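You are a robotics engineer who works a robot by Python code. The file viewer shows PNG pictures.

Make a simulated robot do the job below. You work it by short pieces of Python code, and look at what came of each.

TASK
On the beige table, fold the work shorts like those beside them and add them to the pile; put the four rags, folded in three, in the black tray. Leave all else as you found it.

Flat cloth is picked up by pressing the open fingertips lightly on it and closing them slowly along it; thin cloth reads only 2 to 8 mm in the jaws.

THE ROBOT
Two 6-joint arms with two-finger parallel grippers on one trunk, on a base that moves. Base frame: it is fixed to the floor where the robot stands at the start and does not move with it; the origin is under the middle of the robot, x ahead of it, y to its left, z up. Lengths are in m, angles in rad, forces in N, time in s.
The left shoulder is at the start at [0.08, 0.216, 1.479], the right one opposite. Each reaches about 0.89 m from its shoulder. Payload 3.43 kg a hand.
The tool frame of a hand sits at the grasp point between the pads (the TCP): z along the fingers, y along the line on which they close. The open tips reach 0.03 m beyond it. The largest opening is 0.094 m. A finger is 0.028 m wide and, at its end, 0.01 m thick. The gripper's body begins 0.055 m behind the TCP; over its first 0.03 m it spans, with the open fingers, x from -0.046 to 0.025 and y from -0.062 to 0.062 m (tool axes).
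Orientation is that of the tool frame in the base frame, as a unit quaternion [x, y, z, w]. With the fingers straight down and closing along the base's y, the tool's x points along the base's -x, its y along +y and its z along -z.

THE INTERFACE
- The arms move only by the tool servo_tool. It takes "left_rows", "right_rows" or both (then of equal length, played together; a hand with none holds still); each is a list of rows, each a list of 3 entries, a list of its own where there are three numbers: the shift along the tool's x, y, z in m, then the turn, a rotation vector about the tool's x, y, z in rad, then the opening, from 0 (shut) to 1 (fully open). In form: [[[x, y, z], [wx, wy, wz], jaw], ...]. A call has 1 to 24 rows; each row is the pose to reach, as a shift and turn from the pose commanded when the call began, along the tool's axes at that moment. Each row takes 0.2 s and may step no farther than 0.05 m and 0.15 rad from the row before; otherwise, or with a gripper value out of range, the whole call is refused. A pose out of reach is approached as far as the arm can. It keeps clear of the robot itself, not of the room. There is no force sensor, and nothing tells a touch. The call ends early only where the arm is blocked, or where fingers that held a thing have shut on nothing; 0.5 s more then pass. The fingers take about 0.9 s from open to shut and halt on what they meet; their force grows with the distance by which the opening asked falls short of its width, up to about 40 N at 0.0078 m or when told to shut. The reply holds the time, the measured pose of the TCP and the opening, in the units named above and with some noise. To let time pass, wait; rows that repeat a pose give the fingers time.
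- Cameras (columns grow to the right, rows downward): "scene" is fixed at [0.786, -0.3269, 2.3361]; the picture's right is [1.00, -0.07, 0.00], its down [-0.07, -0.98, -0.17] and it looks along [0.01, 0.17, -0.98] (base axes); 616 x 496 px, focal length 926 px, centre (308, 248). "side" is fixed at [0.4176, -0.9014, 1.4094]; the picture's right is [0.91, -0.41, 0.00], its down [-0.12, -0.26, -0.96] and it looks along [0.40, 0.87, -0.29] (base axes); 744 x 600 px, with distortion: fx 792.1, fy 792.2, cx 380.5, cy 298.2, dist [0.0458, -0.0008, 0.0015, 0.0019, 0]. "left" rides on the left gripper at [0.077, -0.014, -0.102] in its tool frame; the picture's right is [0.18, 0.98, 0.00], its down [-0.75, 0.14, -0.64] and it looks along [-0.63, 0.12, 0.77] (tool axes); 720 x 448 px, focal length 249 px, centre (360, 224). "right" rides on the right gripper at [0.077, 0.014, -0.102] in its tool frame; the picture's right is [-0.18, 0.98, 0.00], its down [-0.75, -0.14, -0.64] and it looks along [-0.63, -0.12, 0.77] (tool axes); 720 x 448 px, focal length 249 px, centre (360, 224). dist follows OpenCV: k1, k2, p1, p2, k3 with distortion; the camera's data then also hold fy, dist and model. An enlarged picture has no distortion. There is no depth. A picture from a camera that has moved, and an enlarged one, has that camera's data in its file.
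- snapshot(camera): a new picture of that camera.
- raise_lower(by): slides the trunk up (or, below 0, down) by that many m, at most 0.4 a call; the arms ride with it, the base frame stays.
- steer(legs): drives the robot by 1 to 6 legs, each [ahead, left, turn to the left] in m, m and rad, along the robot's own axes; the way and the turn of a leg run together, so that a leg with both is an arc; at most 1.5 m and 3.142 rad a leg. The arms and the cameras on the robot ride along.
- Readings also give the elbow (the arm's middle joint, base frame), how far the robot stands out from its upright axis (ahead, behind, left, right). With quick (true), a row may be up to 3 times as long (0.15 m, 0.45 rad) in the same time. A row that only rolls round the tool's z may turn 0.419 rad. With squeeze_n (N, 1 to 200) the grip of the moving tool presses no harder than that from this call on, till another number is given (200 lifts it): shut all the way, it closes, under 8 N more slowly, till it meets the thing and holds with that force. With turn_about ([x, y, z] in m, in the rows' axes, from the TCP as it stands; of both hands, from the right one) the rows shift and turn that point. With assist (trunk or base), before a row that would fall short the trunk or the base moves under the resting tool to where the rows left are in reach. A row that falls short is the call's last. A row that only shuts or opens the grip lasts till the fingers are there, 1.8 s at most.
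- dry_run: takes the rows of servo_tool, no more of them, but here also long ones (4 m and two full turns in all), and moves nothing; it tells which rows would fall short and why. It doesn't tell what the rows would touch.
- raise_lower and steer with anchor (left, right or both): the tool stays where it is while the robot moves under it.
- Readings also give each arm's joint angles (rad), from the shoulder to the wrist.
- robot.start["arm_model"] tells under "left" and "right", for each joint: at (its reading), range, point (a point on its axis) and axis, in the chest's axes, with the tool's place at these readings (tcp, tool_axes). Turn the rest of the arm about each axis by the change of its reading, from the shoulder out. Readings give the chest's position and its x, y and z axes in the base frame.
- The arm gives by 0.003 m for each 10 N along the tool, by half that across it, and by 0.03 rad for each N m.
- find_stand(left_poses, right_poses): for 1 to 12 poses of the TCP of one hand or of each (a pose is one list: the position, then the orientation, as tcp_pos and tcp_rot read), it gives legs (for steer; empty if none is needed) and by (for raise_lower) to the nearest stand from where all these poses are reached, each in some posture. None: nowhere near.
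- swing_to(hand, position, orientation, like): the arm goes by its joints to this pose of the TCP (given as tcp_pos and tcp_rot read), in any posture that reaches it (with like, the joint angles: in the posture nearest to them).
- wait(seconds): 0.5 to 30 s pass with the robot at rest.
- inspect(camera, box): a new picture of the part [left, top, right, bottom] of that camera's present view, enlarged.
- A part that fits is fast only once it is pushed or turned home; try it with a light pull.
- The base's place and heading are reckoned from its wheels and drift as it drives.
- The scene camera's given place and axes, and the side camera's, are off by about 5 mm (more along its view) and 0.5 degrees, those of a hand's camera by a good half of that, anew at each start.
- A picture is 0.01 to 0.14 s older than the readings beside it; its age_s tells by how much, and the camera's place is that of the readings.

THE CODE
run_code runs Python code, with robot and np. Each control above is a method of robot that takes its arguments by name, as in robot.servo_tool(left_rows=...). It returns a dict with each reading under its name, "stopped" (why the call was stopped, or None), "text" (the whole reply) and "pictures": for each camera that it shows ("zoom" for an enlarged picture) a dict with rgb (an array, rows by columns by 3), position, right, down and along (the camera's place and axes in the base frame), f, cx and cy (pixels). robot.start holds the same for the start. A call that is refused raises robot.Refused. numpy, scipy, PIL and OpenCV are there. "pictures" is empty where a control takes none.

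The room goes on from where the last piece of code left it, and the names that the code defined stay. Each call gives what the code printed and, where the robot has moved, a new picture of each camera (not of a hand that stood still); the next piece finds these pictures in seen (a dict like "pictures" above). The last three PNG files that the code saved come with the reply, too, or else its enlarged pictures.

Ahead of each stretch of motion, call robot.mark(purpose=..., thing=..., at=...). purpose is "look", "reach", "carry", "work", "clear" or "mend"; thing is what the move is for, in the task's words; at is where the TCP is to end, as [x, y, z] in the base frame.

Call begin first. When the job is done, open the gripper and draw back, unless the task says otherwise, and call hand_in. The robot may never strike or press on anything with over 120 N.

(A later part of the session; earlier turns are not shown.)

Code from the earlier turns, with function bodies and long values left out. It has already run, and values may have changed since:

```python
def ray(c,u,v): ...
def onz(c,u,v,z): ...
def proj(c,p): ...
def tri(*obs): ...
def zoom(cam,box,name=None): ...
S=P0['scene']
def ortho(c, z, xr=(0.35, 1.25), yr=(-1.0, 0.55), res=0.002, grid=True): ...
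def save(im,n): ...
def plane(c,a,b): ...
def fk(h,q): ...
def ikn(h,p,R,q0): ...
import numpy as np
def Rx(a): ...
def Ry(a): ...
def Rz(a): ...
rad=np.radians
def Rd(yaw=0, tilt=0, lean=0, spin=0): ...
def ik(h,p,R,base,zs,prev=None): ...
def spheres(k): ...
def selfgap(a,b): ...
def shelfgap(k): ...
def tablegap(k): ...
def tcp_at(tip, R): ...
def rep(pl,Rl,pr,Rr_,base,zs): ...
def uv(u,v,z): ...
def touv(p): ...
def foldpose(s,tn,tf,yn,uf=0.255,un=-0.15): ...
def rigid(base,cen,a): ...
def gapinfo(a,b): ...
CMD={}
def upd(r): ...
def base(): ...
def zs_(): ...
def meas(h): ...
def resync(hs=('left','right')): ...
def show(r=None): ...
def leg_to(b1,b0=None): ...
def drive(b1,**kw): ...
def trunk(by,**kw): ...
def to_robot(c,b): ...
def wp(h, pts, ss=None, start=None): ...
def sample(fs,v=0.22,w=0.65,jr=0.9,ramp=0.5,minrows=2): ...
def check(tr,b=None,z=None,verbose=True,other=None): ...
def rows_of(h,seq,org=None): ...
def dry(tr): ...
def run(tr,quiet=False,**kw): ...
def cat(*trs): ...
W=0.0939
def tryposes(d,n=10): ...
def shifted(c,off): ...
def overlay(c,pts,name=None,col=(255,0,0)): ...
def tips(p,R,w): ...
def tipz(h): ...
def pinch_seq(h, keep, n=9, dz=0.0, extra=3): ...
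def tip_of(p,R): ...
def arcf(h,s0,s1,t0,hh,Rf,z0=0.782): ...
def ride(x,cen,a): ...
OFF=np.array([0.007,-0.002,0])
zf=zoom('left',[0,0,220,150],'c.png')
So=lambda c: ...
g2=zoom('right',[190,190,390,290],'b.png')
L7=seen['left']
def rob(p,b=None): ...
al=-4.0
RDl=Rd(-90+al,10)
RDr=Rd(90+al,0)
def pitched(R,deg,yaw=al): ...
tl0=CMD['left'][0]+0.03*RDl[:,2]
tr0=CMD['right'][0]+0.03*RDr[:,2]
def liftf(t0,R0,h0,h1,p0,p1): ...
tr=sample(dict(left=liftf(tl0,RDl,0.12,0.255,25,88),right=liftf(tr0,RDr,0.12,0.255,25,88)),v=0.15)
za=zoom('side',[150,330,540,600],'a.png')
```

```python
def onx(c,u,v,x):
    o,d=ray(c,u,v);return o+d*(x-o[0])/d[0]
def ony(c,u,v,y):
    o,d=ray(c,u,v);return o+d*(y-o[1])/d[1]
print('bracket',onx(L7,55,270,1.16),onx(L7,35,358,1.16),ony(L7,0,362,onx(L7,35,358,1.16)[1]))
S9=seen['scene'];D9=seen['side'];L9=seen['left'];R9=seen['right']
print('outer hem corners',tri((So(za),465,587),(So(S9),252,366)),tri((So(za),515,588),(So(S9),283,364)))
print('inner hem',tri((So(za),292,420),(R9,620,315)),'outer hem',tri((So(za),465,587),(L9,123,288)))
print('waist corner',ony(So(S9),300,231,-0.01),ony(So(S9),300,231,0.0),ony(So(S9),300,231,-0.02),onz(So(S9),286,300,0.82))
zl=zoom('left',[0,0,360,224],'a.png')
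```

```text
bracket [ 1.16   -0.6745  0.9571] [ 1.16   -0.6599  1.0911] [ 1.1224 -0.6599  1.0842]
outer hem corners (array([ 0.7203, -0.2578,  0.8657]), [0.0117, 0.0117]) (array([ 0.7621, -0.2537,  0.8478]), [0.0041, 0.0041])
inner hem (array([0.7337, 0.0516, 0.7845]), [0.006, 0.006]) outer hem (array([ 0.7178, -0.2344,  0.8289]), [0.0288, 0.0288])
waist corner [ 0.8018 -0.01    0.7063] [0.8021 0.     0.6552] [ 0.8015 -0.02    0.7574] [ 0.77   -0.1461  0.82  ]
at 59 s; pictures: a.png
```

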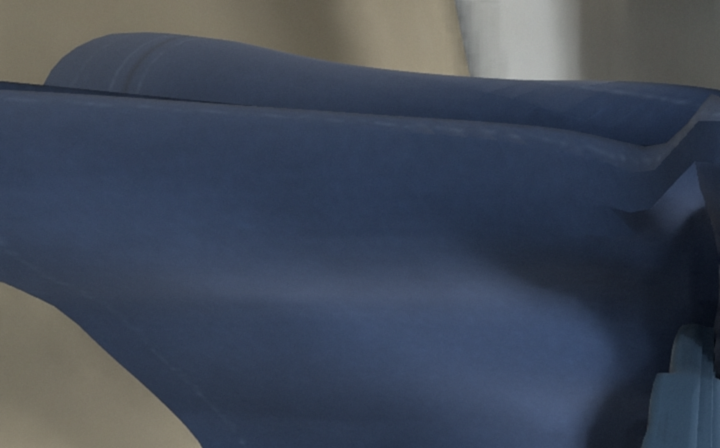

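```python
bP=np.array([0.255,-0.10,rad(-15)])
def ride_b(x,b0,b1):
    Rr_=Rz(b1[2]-b0[2]);return [Rr_@(x[0]-[b0[0],b0[1],0])+[b1[0],b1[1],0],Rr_@x[1],x[2]]
sep=np.linalg.norm(tl0[:2]-tr0[:2]);print(sep)
def pair(xt,yc,zt,pitch,yaw):
    # tip midpoint, pitch from straight down, yaw of the fold
    out={}
    for h,R0,s in (('left',RDl,1),('right',RDr,-1)):
        R=pitched(Rz(rad(yaw-al))@R0,pitch,yaw);t=np.array([xt,yc,zt])+Rz(rad(yaw))@[0,s*sep/2,0]
        out[h]=(t-0.03*R[:,2],R,0.0)
    return out
stt={h:ride_b(CMD[h],base(),bP) for h in CMD};print(stt['left'][0],stt['right'][0])
yaw_=2.5;yc=-0.492
way=[pair(0.87,-0.33,1.040,95,-2),pair(0.95,yc+0.025,1.040,99,yaw_),pair(1.0,yc+0.009,1.038,99,yaw_)]
lay=[pair(0.965,yc+0.007,1.0,92,yaw_),pair(0.885,yc+0.004,0.908,76,yaw_),pair(0.808,yc,0.828,62,yaw_)]
for z in (1.285,1.24,1.2):
    tr=sample({h:wp(h,[w[h] for w in way+lay],start=stt[h]) for h in CMD},v=0.15);check(tr,b=bP,z=z)
```

```text
0.14659038104792116
[ 0.818  -0.0796  1.042 ] [ 0.7924 -0.2292  1.0395]
26 rows {'self': (0.048, 25), 'Lreach': (0.022, 14), 'Llim': (0.281, 0), 'Lshelf': (0.018, 14), 'Ltable': (0.042, 25), 'Lsing': (0.554, 1), 'Rreach': (0.072, 14), 'Rlim': (-0.124, 14), 'Rshelf': (0.018, 14), 'Rtable': (0.043, 25), 'Rsing': (0.359, 6), 'L-dq': (-0.221, 2), 'R-dq': (-6.163, 15)}
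26 rows {'self': (0.049, 25), 'Lreach': (0.04, 14), 'Llim': (0.184, 0), 'Lshelf': (0.018, 14), 'Ltable': (0.042, 25), 'Lsing': (0.706, 2), 'Rreach': (0.091, 14), 'Rlim': (0.127, 14), 'Rshelf': (0.018, 14), 'Rtable': (0.043, 25), 'Rsing': (0.487, 7), 'L-dq': (-0.185, 2), 'R-dq': (-0.224, 6)}
26 rows {'self': (0.052, 25), 'Lreach': (0.053, 14), 'Llim': (0.111, 0), 'Lshelf': (0.018, 14), 'Ltable': (0.006, 3), 'Lsing': (0.747, 14), 'Rreach': (0.106, 14), 'Rlim': (0.332, 2), 'Rshelf': (0.018, 14), 'Rtable': (0.043, 25), 'Rsing': (0.52, 14), 'L-dq': (-0.161, 2), 'R-dq': (-0.183, 6)}
at 59 s; pictures: none, as the robot has not moved
```

```python
robot.mark(purpose='carry',thing='work shorts',at=[0.78,-0.41,0.84])
drive(bP)
trunk(-0.06,anchor='both')
for h in CMD: CMD[h][2]=0.0
```

```text
t 60.3 base [ 0.2561 -0.1005 -0.262 ] zs 1.285 | L [ 0.8193 -0.0808  1.043 ] err(mm) [0. 0. 0.] 0.0deg w 0.0078 | R [ 0.7915 -0.2285  1.0401] err(mm) [0. 0. 0.] 0.0deg w 0.0084
t 62.3 base [ 0.2561 -0.1005 -0.262 ] zs 1.225 | L [ 0.8208 -0.0812  1.0423] err(mm) [0. 0. 0.] 0.0deg w 0.0078 | R [ 0.7932 -0.2284  1.0393] err(mm) [0. 0. 0.] 0.0deg w 0.0084
at 63 s; pictures: scene, right, left, side
```

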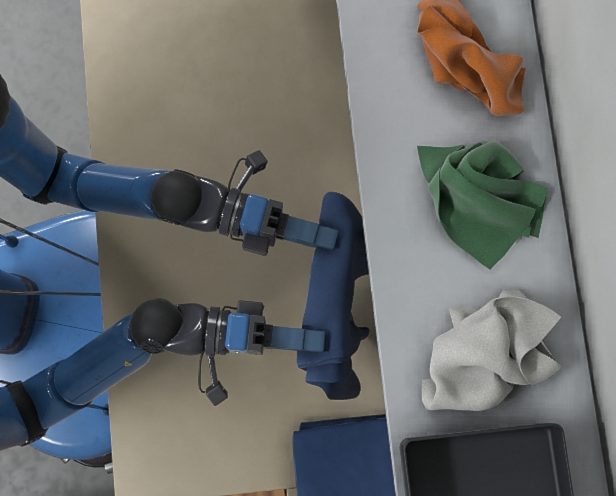

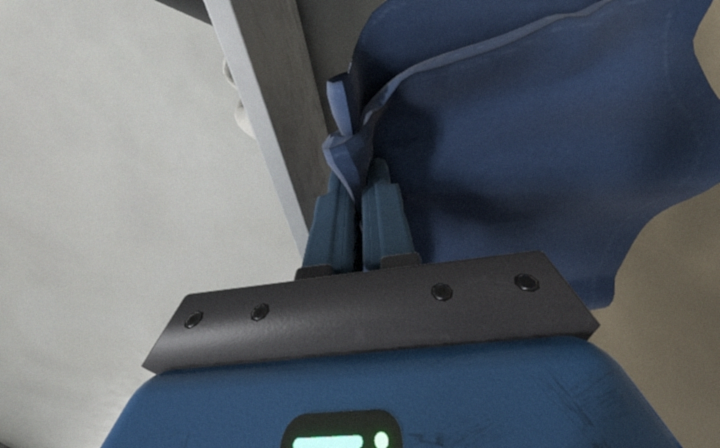

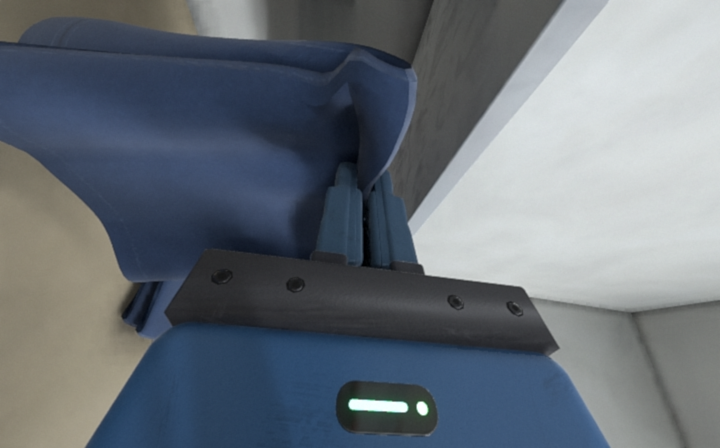

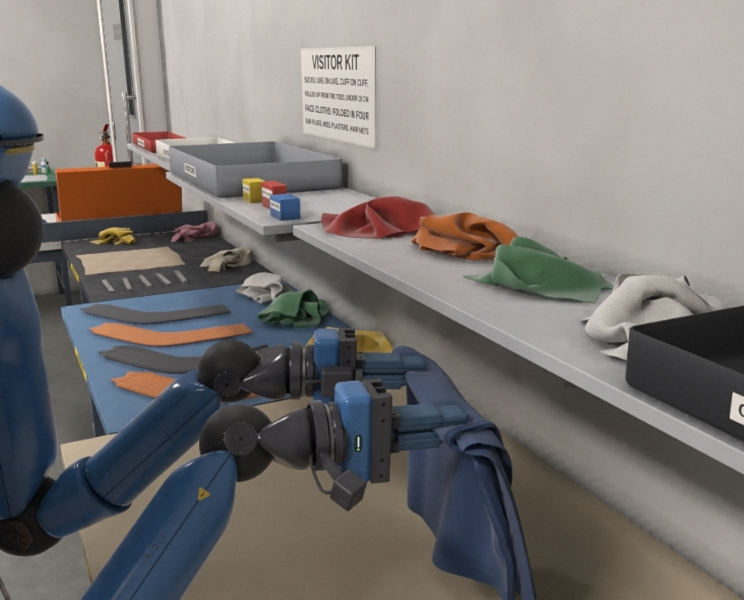

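```python
Sa=seen['scene'];La=seen['left'];Ra=seen['right'];Da=seen['side']
for h,px in (('left',(177,195)),('right',(158,324))):
    p,R=meas(h);w=p-0.205*R[:,2];print(h,w-onz(Sa,*px,w[2]))
for h,px in (('left',(327,237)),('right',(314,340))):
    p,R=meas(h);w=p+0.019*R[:,2]+[0,0,0.014];print(h,'tip',w-onz(Sa,*px,w[2]))
print('shelf lower edge',onx(La,560,0,0.887),onx(La,408,218,0.895),onx(Ra,237,0,0.895),onx(Ra,310,225,0.885))
print('rod',ony(Da,3,590,-0.1),ony(Da,3,590,0.0))
tr=sample({h:wp(h,[w[h] for w in way]) for h in CMD},v=0.16,ramp=0.8);check(tr);dry(tr)
```

```text
left [ 0.0058 -0.0027  0.    ]
right [ 0.0052 -0.0023  0.    ]
left tip [0.0085 0.0002 0.    ]
right tip [ 0.0106 -0.0011  0.    ]
shelf lower edge [ 0.887  -0.0014  1.1036] [ 0.895  -0.1837  1.1032] [ 0.895  -0.3471  1.0989] [ 0.885  -0.1778  1.0975]
rod [ 0.3553 -0.1     0.8846] [0.3476 0.     0.8191]
17 rows {'self': (0.067, 13), 'Lreach': (0.044, 16), 'Llim': (0.155, 0), 'Lshelf': (0.018, 16), 'Ltable': (0.031, 4), 'Lsing': (0.748, 16), 'Rreach': (0.092, 16), 'Rlim': (0.184, 16), 'Rshelf': (0.018, 16), 'Rtable': (0.065, 10), 'Rsing': (0.496, 16), 'L-dq': (-0.163, 3), 'R-dq': (-0.216, 7)}
DRY: every row is in reach
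at 63 s; pictures: scene, side
```

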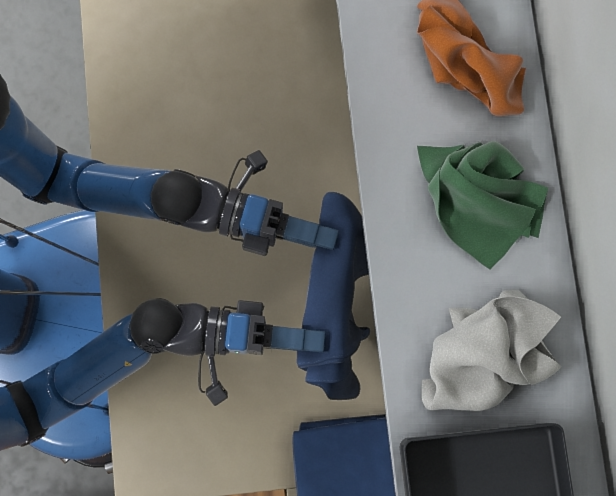

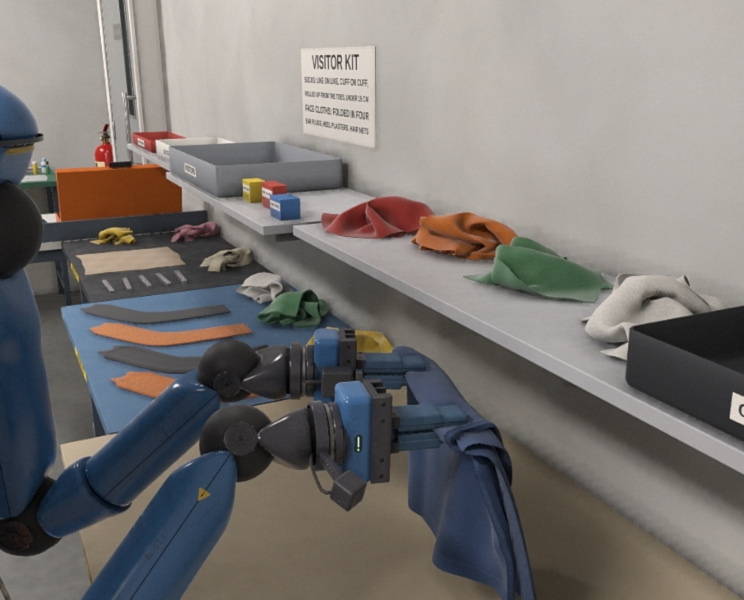

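```python
yc=-0.493
way=[pair(0.87,-0.33,1.040,95,-2),pair(0.95,yc+0.025,1.037,99,yaw_),pair(0.99,yc+0.009,1.035,99,yaw_)]
tr=sample({h:wp(h,[w[h] for w in way]) for h in CMD},v=0.16,ramp=0.8);check(tr)
run(tr)
```

```text
17 rows {'self': (0.067, 15), 'Lreach': (0.048, 16), 'Llim': (0.155, 0), 'Lshelf': (0.024, 16), 'Ltable': (0.031, 4), 'Lsing': (0.759, 3), 'Rreach': (0.099, 16), 'Rlim': (0.202, 16), 'Rshelf': (0.023, 16), 'Rtable': (0.065, 10), 'Rsing': (0.508, 16), 'L-dq': (-0.16, 3), 'R-dq': (-0.215, 7)}
t 67.0 base [ 0.2561 -0.1005 -0.262 ] zs 1.226 | L [ 0.9581 -0.4077  1.0296] err(mm) [ 0.7 -0.9 -0.8] 0.3deg w 0.0078 | R [ 0.9636 -0.5591  1.0291] err(mm) [ 0.  -0.6 -1.2] 0.2deg w 0.0081
at 67 s; pictures: scene, right, left, side
```

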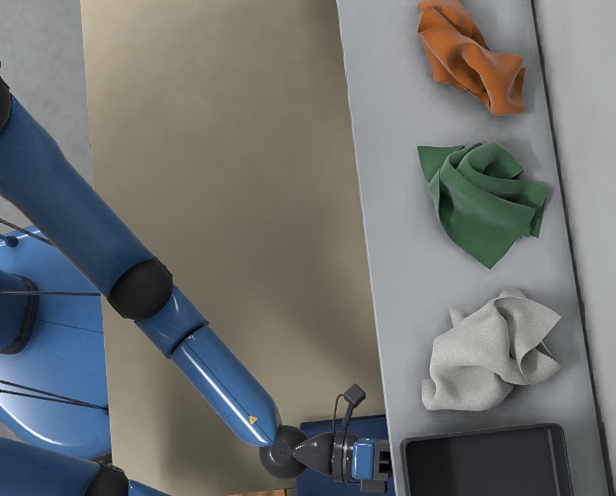

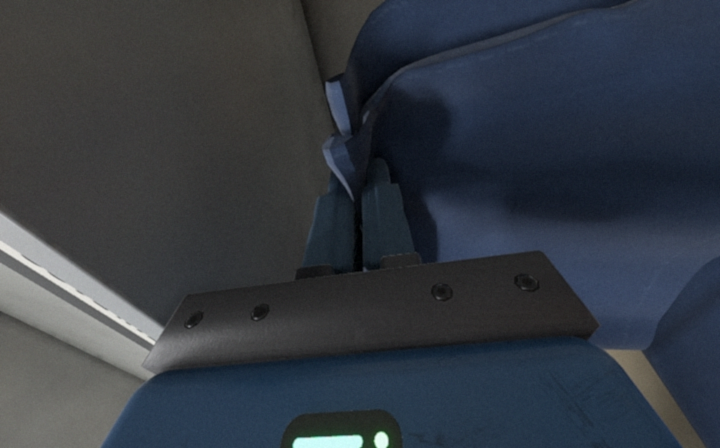

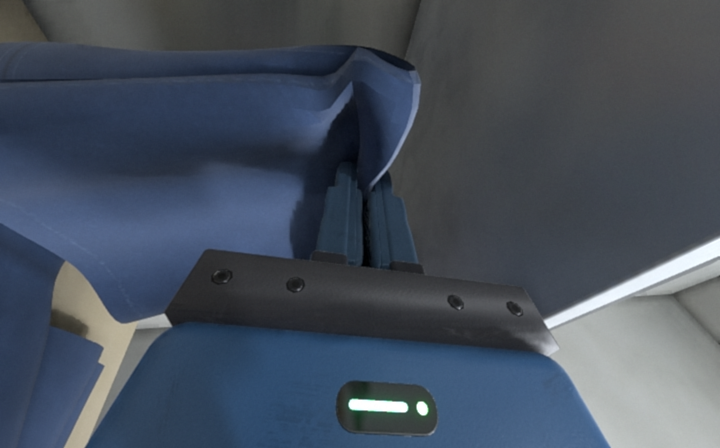

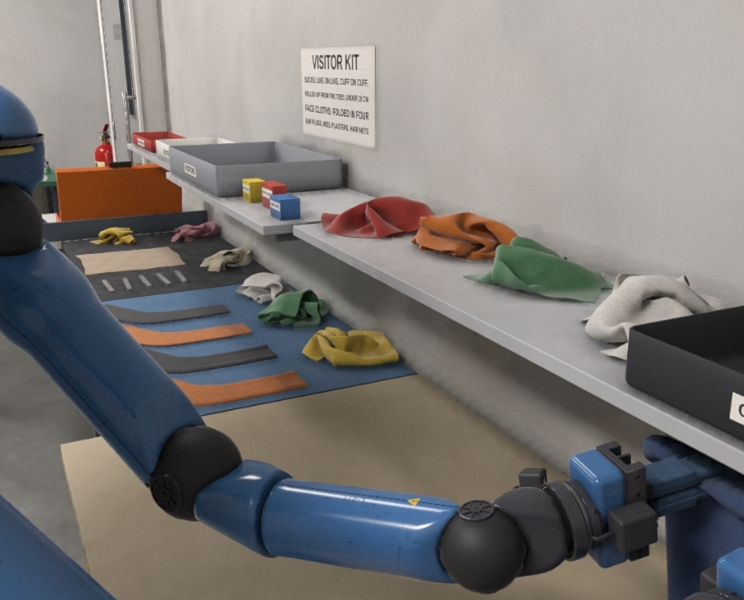

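```python
lay=[pair(0.952,yc+0.007,1.0,92,yaw_),pair(0.876,yc+0.004,0.912,76,yaw_),pair(0.808,yc,0.830,62,yaw_)]
tr=sample({h:wp(h,[w[h] for w in lay]) for h in CMD},v=0.12);check(tr)
if 'every row' in dry(tr)['text']: run(tr)
```

```text
14 rows {'self': (0.05, 13), 'Lreach': (0.05, 0), 'Llim': (0.84, 13), 'Lshelf': (0.028, 0), 'Ltable': (0.044, 13), 'Lsing': (0.77, 0), 'Rreach': (0.103, 0), 'Rlim': (0.242, 0), 'Rshelf': (0.027, 0), 'Rtable': (0.045, 13), 'Rsing': (0.52, 0), 'L-dq': (-0.082, 2), 'R-dq': (-0.097, 2)}
DRY: every row is in reach
t 70.8 base [ 0.2561 -0.1004 -0.262 ] zs 1.226 | L [ 0.7785 -0.4153  0.8455] err(mm) [-0.   0.4  1.6] 0.8deg w 0.0078 | R [ 0.783  -0.5665  0.8458] err(mm) [-1.7  0.9  1.7] 0.8deg w 0.0081
at 71 s; pictures: scene, right, left, side
```

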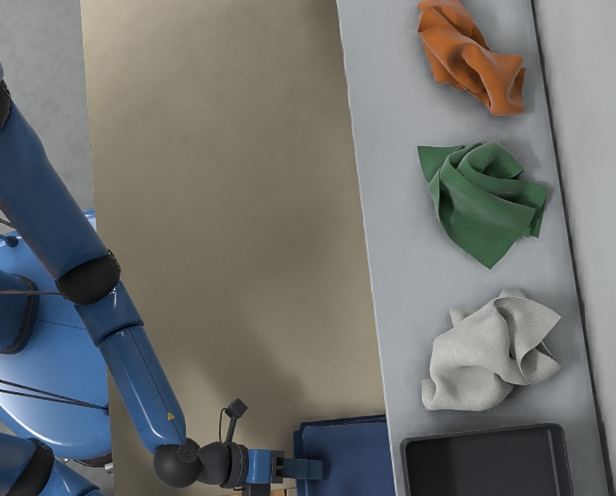

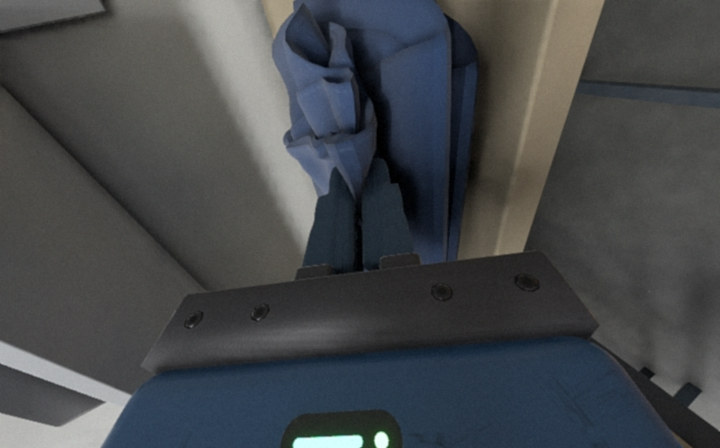

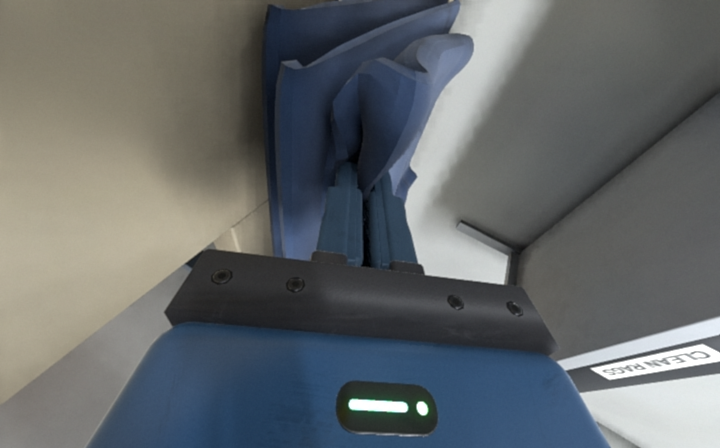

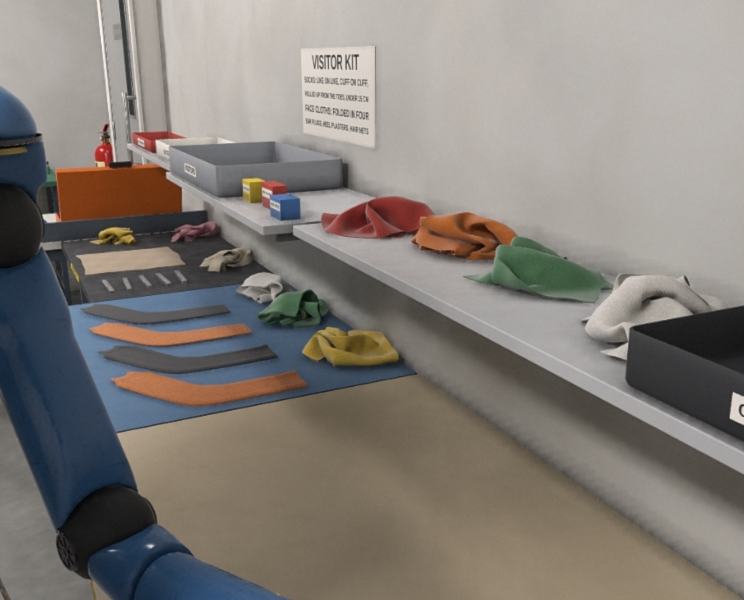

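```python
za=zoom('left',[230,0,510,200],'a.png');zb=zoom('right',[230,0,510,200],'b.png');zc=zoom('scene',[270,396,400,496],'c.png')
```

```text
at 71 s; pictures: a.png, b.png, c.png
```

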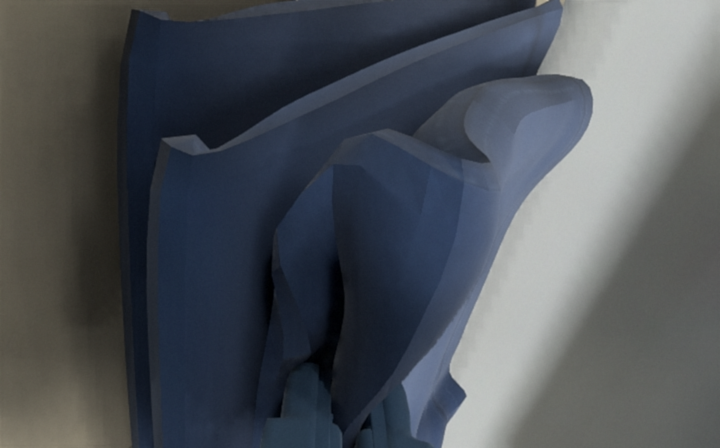

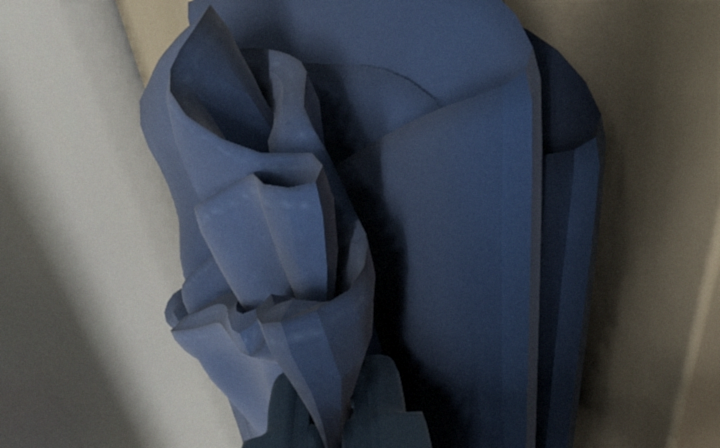

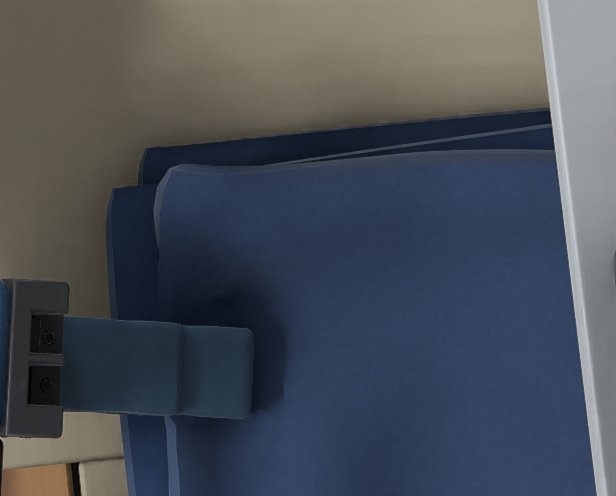

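```python
def relf(h):
    p,R,_=CMD[h];upv=R[:,1]*np.sign(R[2,1]);back=-np.array([np.cos(rad(yaw_)),np.sin(rad(yaw_)),0])
    p1=p+back*0.013+[0,0,0.003];p2=p1+upv*0.016
    return wp(h,[(p1,None,0),(p2,None,0.04/W),(p2+back*0.065+[0,0,0.001],None,None),(p2+back*0.11+[0,0,0.05],None,None)],ss=[0.15,0.4,0.75,1])
robot.mark(purpose='clear',thing='work shorts',at=[0.67,-0.42,0.91])
tr=sample({h:relf(h) for h in CMD},v=0.07,jr=0.45,ramp=0.3);check(tr)
if 'every row' in dry(tr)['text']: run(tr)
za=zoom('left',[130,0,510,240],'a.png');zb=zoom('right',[230,0,610,240],'b.png');zc=zoom('scene',[270,396,400,496],'c.png')
```

```text
17 rows {'self': (0.033, 14), 'Lreach': (0.093, 0), 'Llim': (0.526, 16), 'Lshelf': (0.214, 5), 'Ltable': (0.045, 0), 'Lsing': (1.181, 0), 'Rreach': (0.19, 0), 'Rlim': (0.428, 16), 'Rshelf': (0.213, 5), 'Rtable': (0.045, 0), 'Rsing': (1.062, 0), 'L-dq': (-0.032, 12), 'R-dq': (-0.04, 12)}
DRY: left hand would fall short: row 11, 12, 13, 14, 15, 16, 17 (row 11: the arm would meet the robot's body; short by 0.008 m and 0.0 rad; no clear posture reaches the last pose from here; it does with the base -0.1 m ahead and 0.0 to the left; it does with the tool turned by [0.052, 0.524, -0.035] rad about the base axes; with assist the robot looks for a place from which the rows are in reach)
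at 71 s; pictures: scene, side, a.png, b.png, c.png
```

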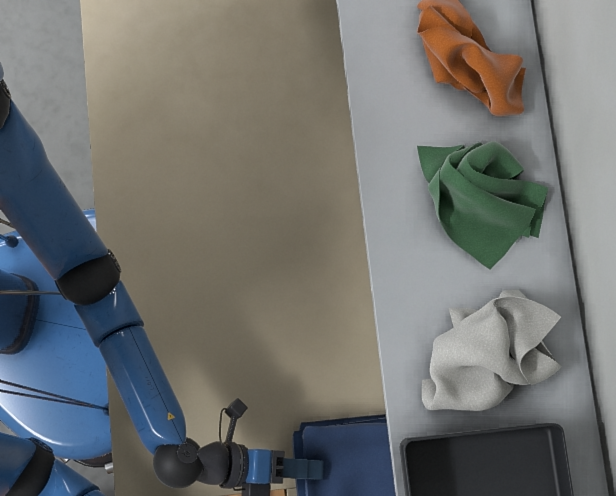

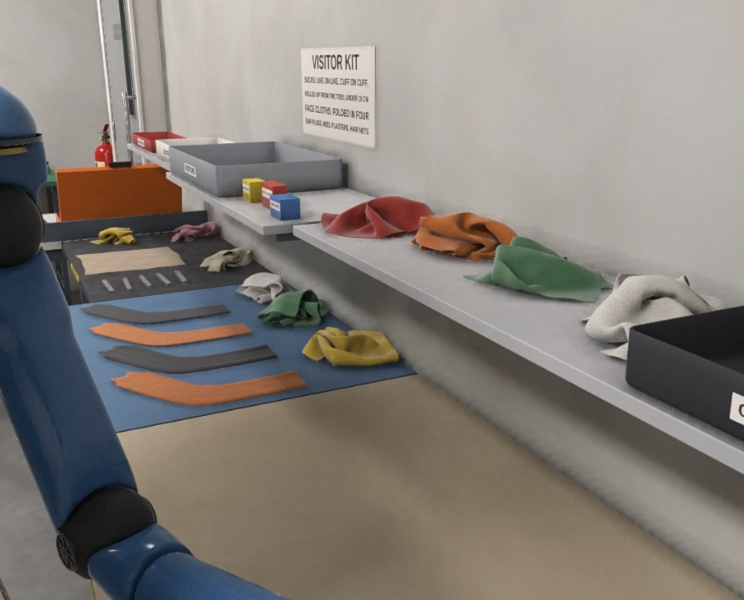

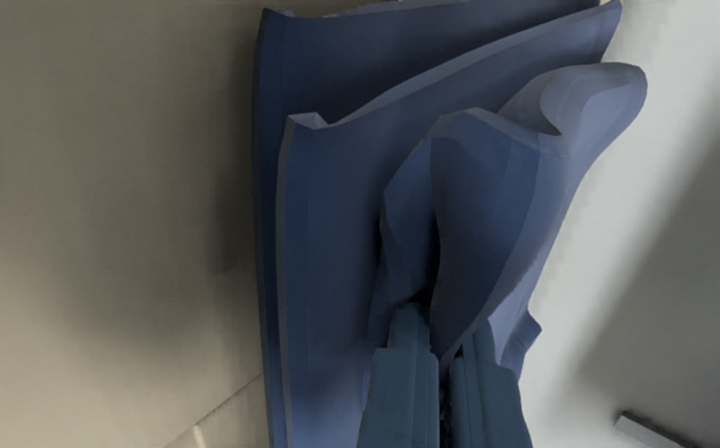

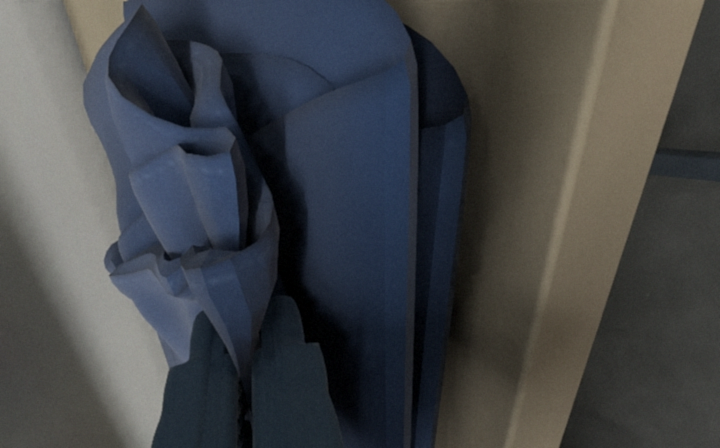

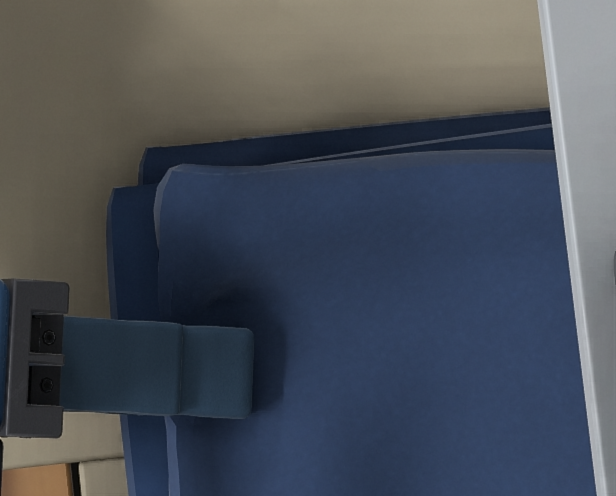

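```python
def relf(h):
    p,R,_=CMD[h];upv=R[:,1]*np.sign(R[2,1]);back=-np.array([np.cos(rad(yaw_)),np.sin(rad(yaw_)),0])
    p1=p+back*0.013+[0,0,0.003];p2=p1+upv*0.016
    if h=='left':
        return wp(h,[(p1,None,0),(p2,None,0.04/W),(p2+back*0.06+[0,0.014,0.001],Rz(rad(-24))@R,None),(p2+back*0.085+[0,0.05,0.06],Rz(rad(-32))@R,None)],ss=[0.15,0.4,0.75,1])
    return wp(h,[(p1,None,0),(p2,None,0.04/W),(p2+back*0.065+[0,0,0.001],None,None),(p2+back*0.10+[0,0,0.06],None,None)],ss=[0.15,0.4,0.75,1])
tr=sample({h:relf(h) for h in CMD},v=0.08,jr=0.45,ramp=0.3);check(tr)
if 'every row' in dry(tr)['text']: run(tr)
za=zoom('left',[130,0,510,240],'a.png');zb=zoom('right',[230,0,610,240],'b.png');zc=zoom('scene',[270,396,400,496],'c.png')
```

```text
17 rows {'self': (0.048, 1), 'Lreach': (0.093, 0), 'Llim': (0.559, 16), 'Lshelf': (0.213, 6), 'Ltable': (0.039, 16), 'Lsing': (1.012, 11), 'Rreach': (0.19, 0), 'Rlim': (0.427, 16), 'Rshelf': (0.212, 6), 'Rtable': (0.045, 0), 'Rsing': (1.063, 0), 'L-dq': (-0.105, 7), 'R-dq': (-0.043, 12)}
DRY: every row is in reach
t 74.8 base [ 0.2561 -0.1005 -0.262 ] zs 1.226 | L [ 0.688  -0.3691  0.9203] err(mm) [-0.1  0.6 -0.7] 0.2deg w 0.0402 | R [ 0.6791 -0.5725  0.9211] err(mm) [-0.2 -0.5 -0.1] 0.3deg w 0.0396
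at 75 s; pictures: scene, right, left, side, a.png, b.png, c.png
```

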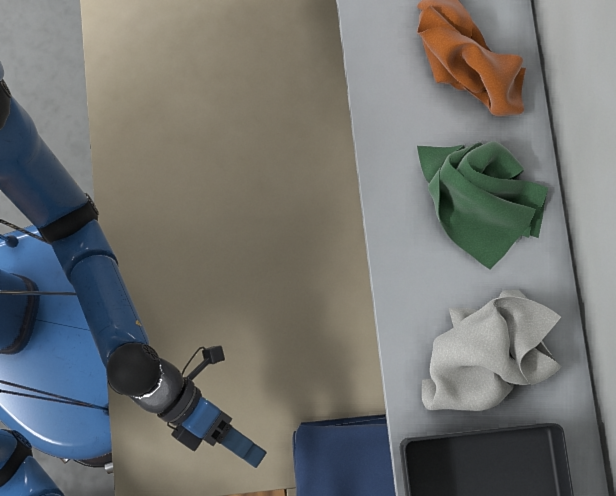

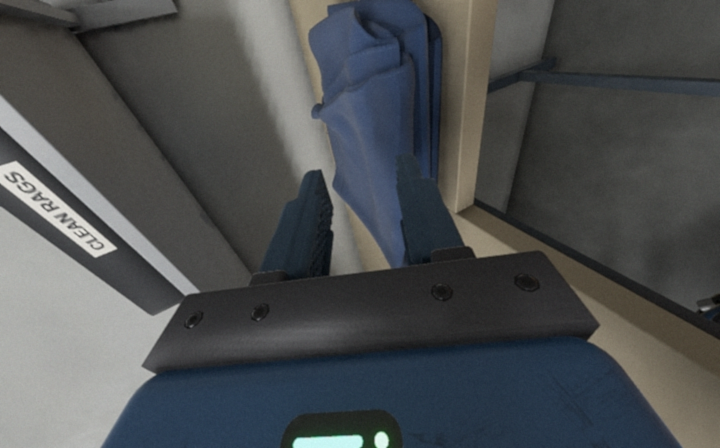

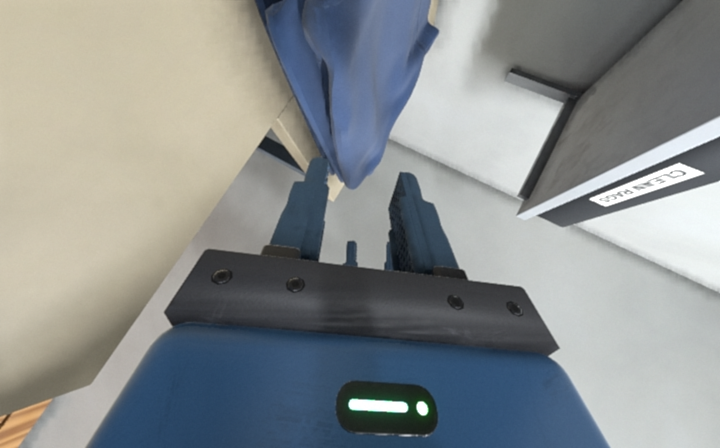

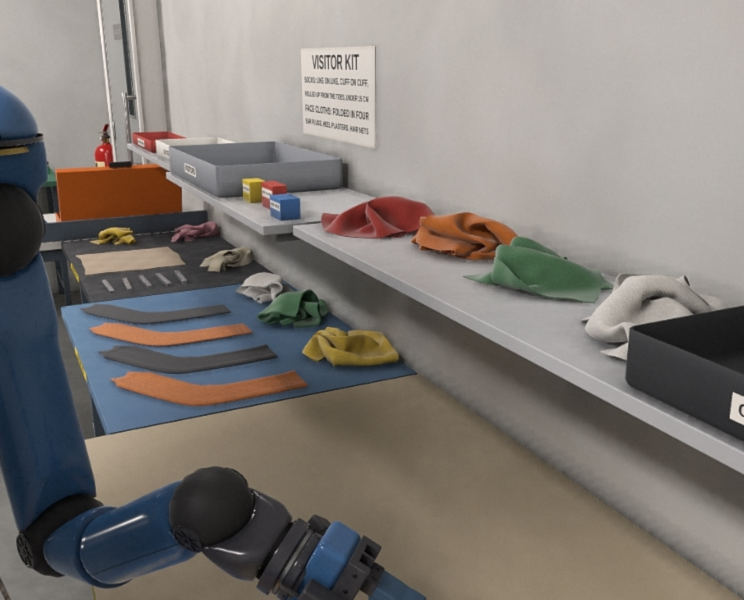

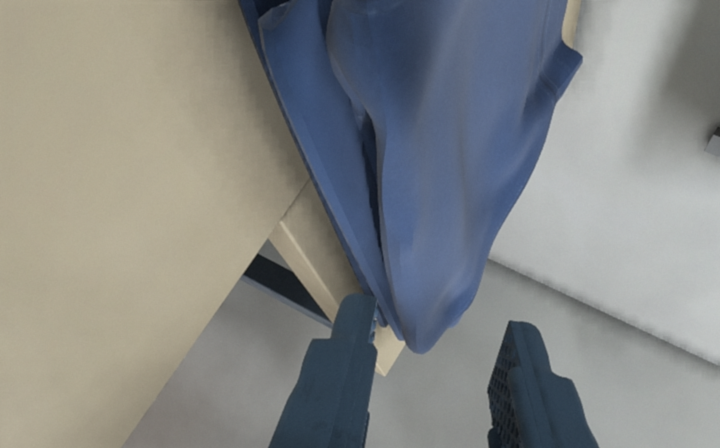

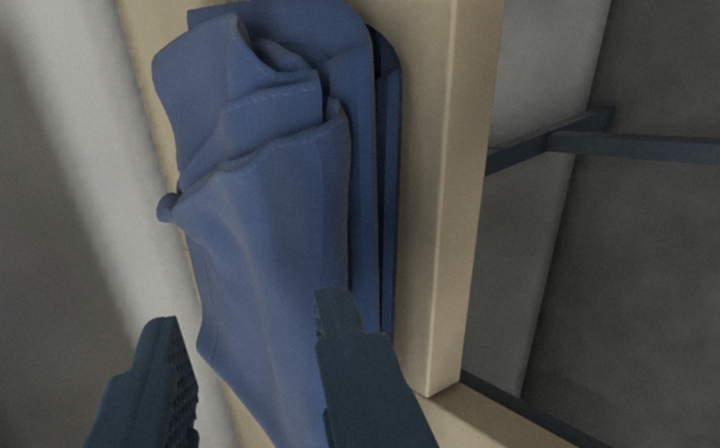

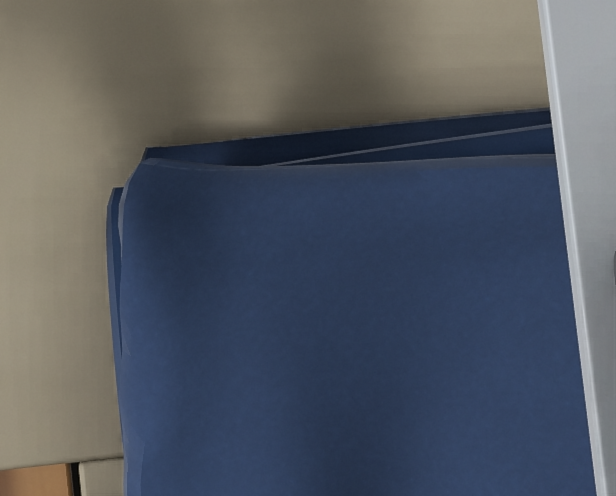

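```python
Lb=seen['left'];Rb=seen['right']
save(ortho(Rb,0.83,xr=(0.7,1.15),yr=(-0.75,-0.25),res=0.0008),'a.png')
save(np.ascontiguousarray(np.rot90(zoom('right',[270,0,470,280])['rgb'],-1)),'b.png')
save(np.ascontiguousarray(np.rot90(zoom('left',[220,0,480,220])['rgb'],1)),'c.png')
print('lip',tri((Rb,314,110),(Lb,437,31)))
print('tray right end',onx(Lb,563,226,0.915),onx(Lb,538,216,0.915),'left end',onx(Rb,153,315,0.907),onx(Rb,183,300,0.907))
print('label',onx(Lb,590,199,0.91),onx(Lb,705,172,0.91),onx(Rb,117,250,0.91),onx(Rb,3,170,0.91))
print('shelf end',onx(Lb,520,212,0.903))
```

```text
lip (array([ 1.0148, -0.5323,  0.8373]), [0.0015, 0.0015])
tray right end [ 0.915  -0.6936  1.1663] [ 0.915  -0.6994  1.1261] left end [ 0.907  -0.3719  1.1779] [ 0.907  -0.3729  1.1364]
label [ 0.91   -0.5908  1.1328] [ 0.91   -0.4868  1.1559] [ 0.91   -0.4852  1.1426] [ 0.91   -0.5963  1.1513]
shelf end [ 0.903  -0.6922  1.0942]
at 75 s; pictures: a.png, b.png, c.png
```

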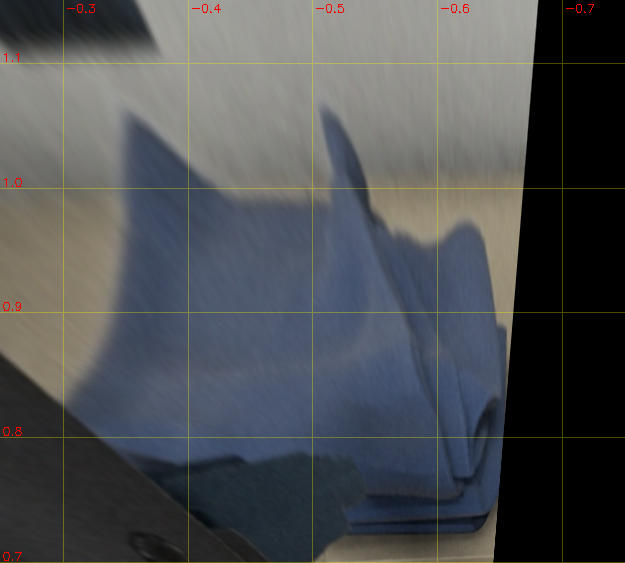

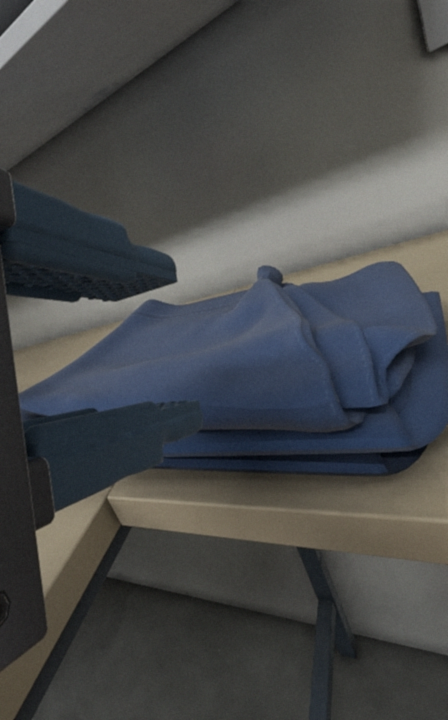

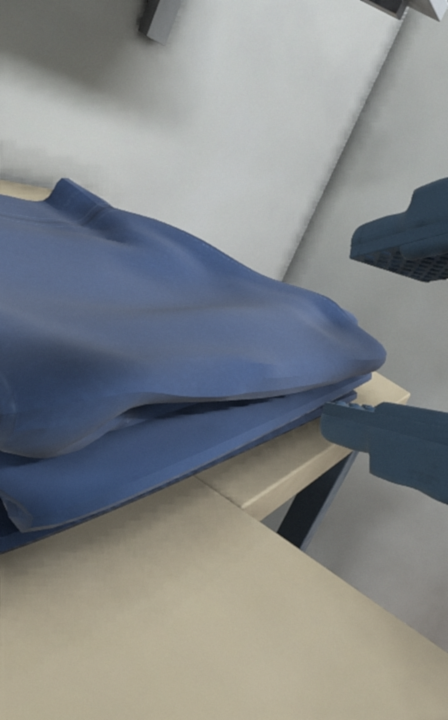

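```python
gS=zoom('scene',[400,130,570,275],'a.png');gD=zoom('side',[455,205,625,335],'b.png');wS=zoom('scene',[405,278,575,423],'c.png')
```

```text
at 75 s; pictures: a.png, b.png, c.png
```

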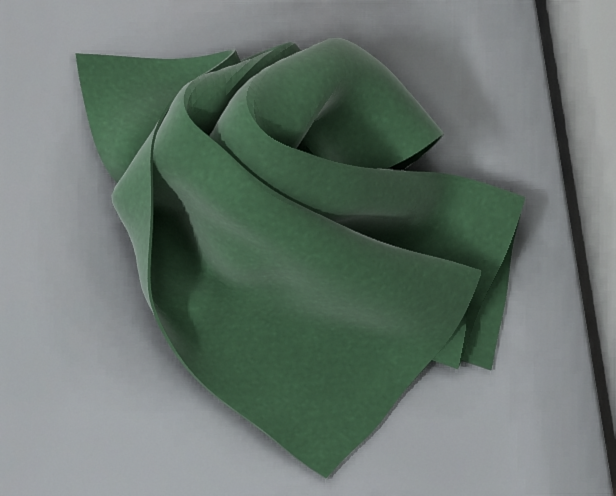

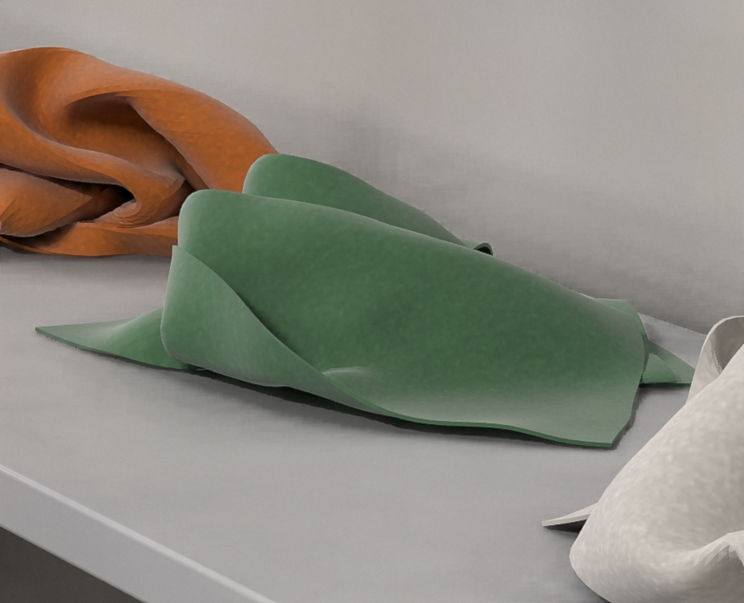

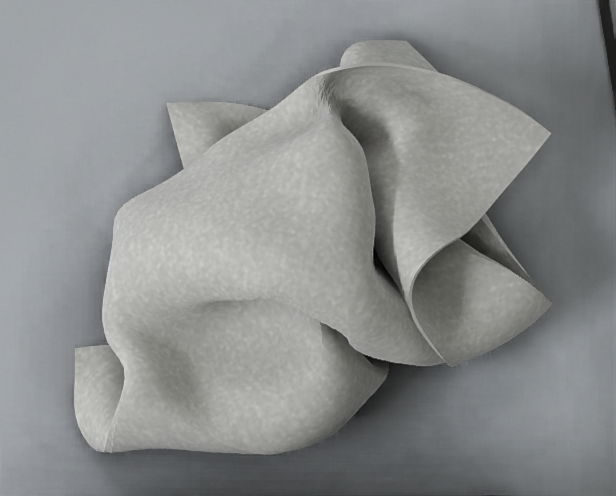

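```python
cA=tri((gS,76,54),(gD,36,328));cB=tri((gS,330,477),(gD,612,446));print(cA,cB)
robot.mark(purpose='reach',thing='green rag',at=[0.97,0.0,1.2])
trunk(1.48-zs_())
for h in CMD: CMD[h][2]=0.04/W
```

```text
(array([0.96  , 0.0168, 1.1215]), [0.0002, 0.0002]) (array([ 1.0425, -0.1598,  1.1217]), [0.0004, 0.0004])
t 78.5 base [ 0.2561 -0.1005 -0.262 ] zs 1.480 | L [ 0.6878 -0.3695  1.1743] err(mm) [0. 0. 0.] 0.0deg w 0.0402 | R [ 0.6793 -0.5725  1.1751] err(mm) [0. 0. 0.] 0.0deg w 0.0396
at 78 s; pictures: scene, right, left, side
```

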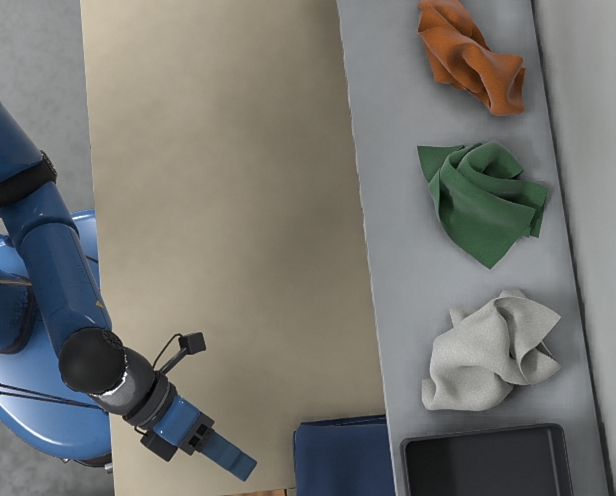

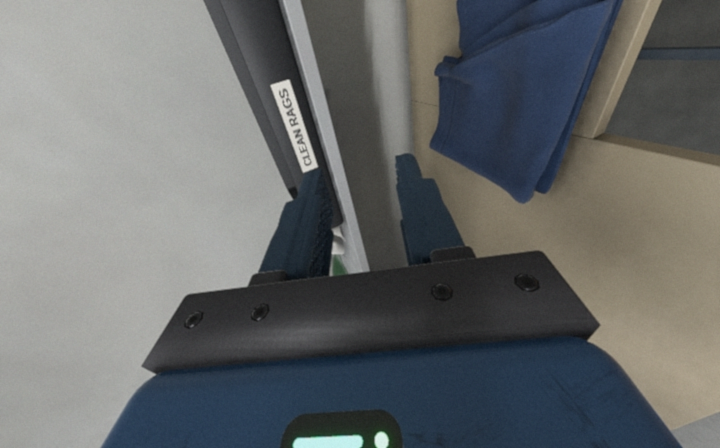

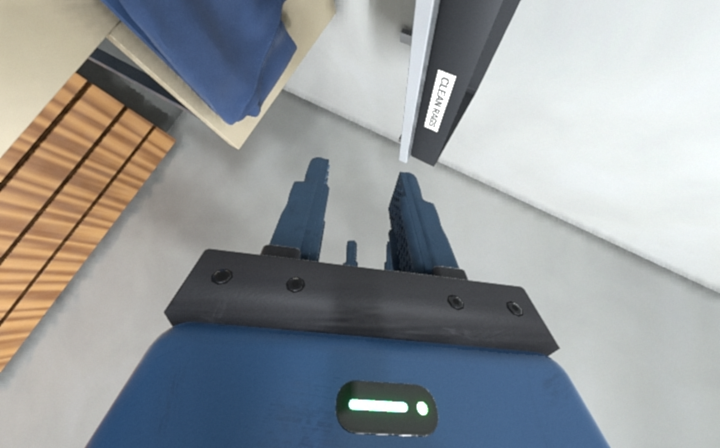

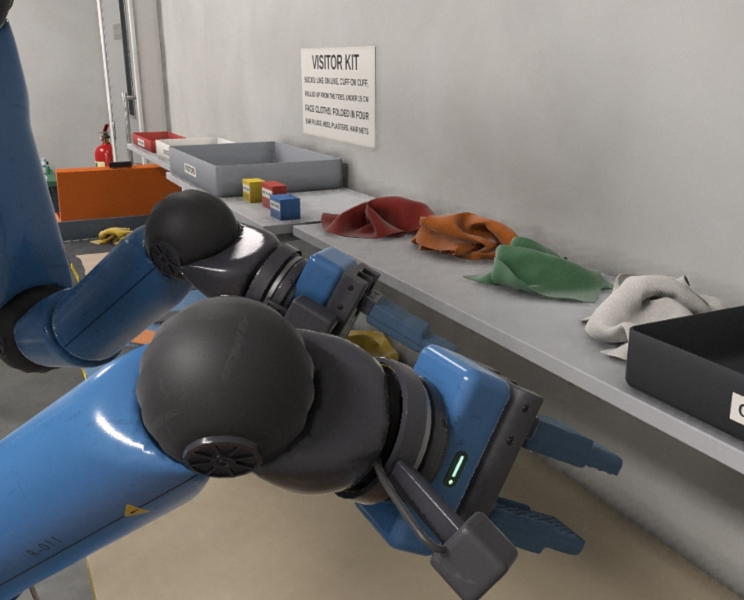

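```python
z=zoom('right',[400,0,660,220]);save(ortho(z,0.825,xr=(0.7,1.15),yr=(-0.75,-0.25),res=0.0008),'a.png')
z=zoom('left',[100,0,340,160]);save(ortho(z,0.825,xr=(0.7,1.15),yr=(-0.75,-0.25),res=0.0008),'b.png')
ZS=1.1225
def corner_grip(c,out_deg,tilt,w=0.046,gap=0.004,lean=3.5,zc=None,side=+1):
    # c: corner tip; out_deg: heading (deg) from the cloth out over the tip; side=+1: tool +y finger is the outer one
    yaw=out_deg-90*side
    R=Rd(yaw,tilt,-lean*side)
    n=np.array([np.cos(rad(out_deg)),np.sin(rad(out_deg)),0])
    t=np.array([c[0],c[1],c[2] if zc is None else zc])+n*(gap-w/2)
    return tcp_at(t,R),R,w/W
A=cA[0]+OFF;B=cB[0]+OFF
gA=corner_grip(A+[0.010,0,0],100,20,zc=ZS,side=1)
gB=corner_grip(B+[-0.004,0,0],-88,42,zc=ZS,side=-1)
print(gA[0],gB[0])
up=np.array([0,0,0.055])
tr=sample(dict(left=wp('left',[((0.80,-0.12,1.24),Rd(-45,30,-15),0.45),(gA[0]+up,gA[1],gA[2])]),right=wp('right',[((0.82,-0.36,1.26),Rd(10,48,spin=35),0.45),(gB[0]+up,gB[1],gB[2])])),v=0.24,w=0.7)
check(tr);dry(tr)
check(dict(left=[gA],right=[gB]))
```

```text
[ 0.9828 -0.0015  1.1554] [ 1.0353 -0.1451  1.1541]
22 rows {'self': (0.019, 21), 'Lreach': (0.148, 21), 'Llim': (-0.128, 14), 'Lshelf': (0.058, 21), 'Ltable': (0.291, 1), 'Lsing': (1.16, 0), 'Rreach': (0.029, 21), 'Rlim': (0.293, 4), 'Rshelf': (0.06, 21), 'Rtable': (0.306, 4), 'Rsing': (1.092, 21), 'L-dq': (-0.125, 19), 'R-dq': (-0.188, 19)}
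DRY: left hand would fall short: row 11, 12, 13, 14, 15, 16, 17, 18, 19 (row 11: joint 5 at its end (1 is at the shoulder); short by 0.007 m and 0.035 rad; another posture of the arm reaches the last pose; with assist the robot looks for a place from which the rows are in reach)
1 rows {'self': (0.019, 0), 'Lreach': (0.138, 0), 'Llim': (0.217, 0), 'Lshelf': (0.003, 0), 'Ltable': (0.373, 0), 'Lsing': (1.79, 0), 'Rreach': (0.017, 0), 'Rlim': (0.629, 0), 'Rshelf': (0.005, 0), 'Rtable': (0.375, 0), 'Rsing': (0.938, 0)}
at 78 s; pictures: scene, side, a.png, b.png
```

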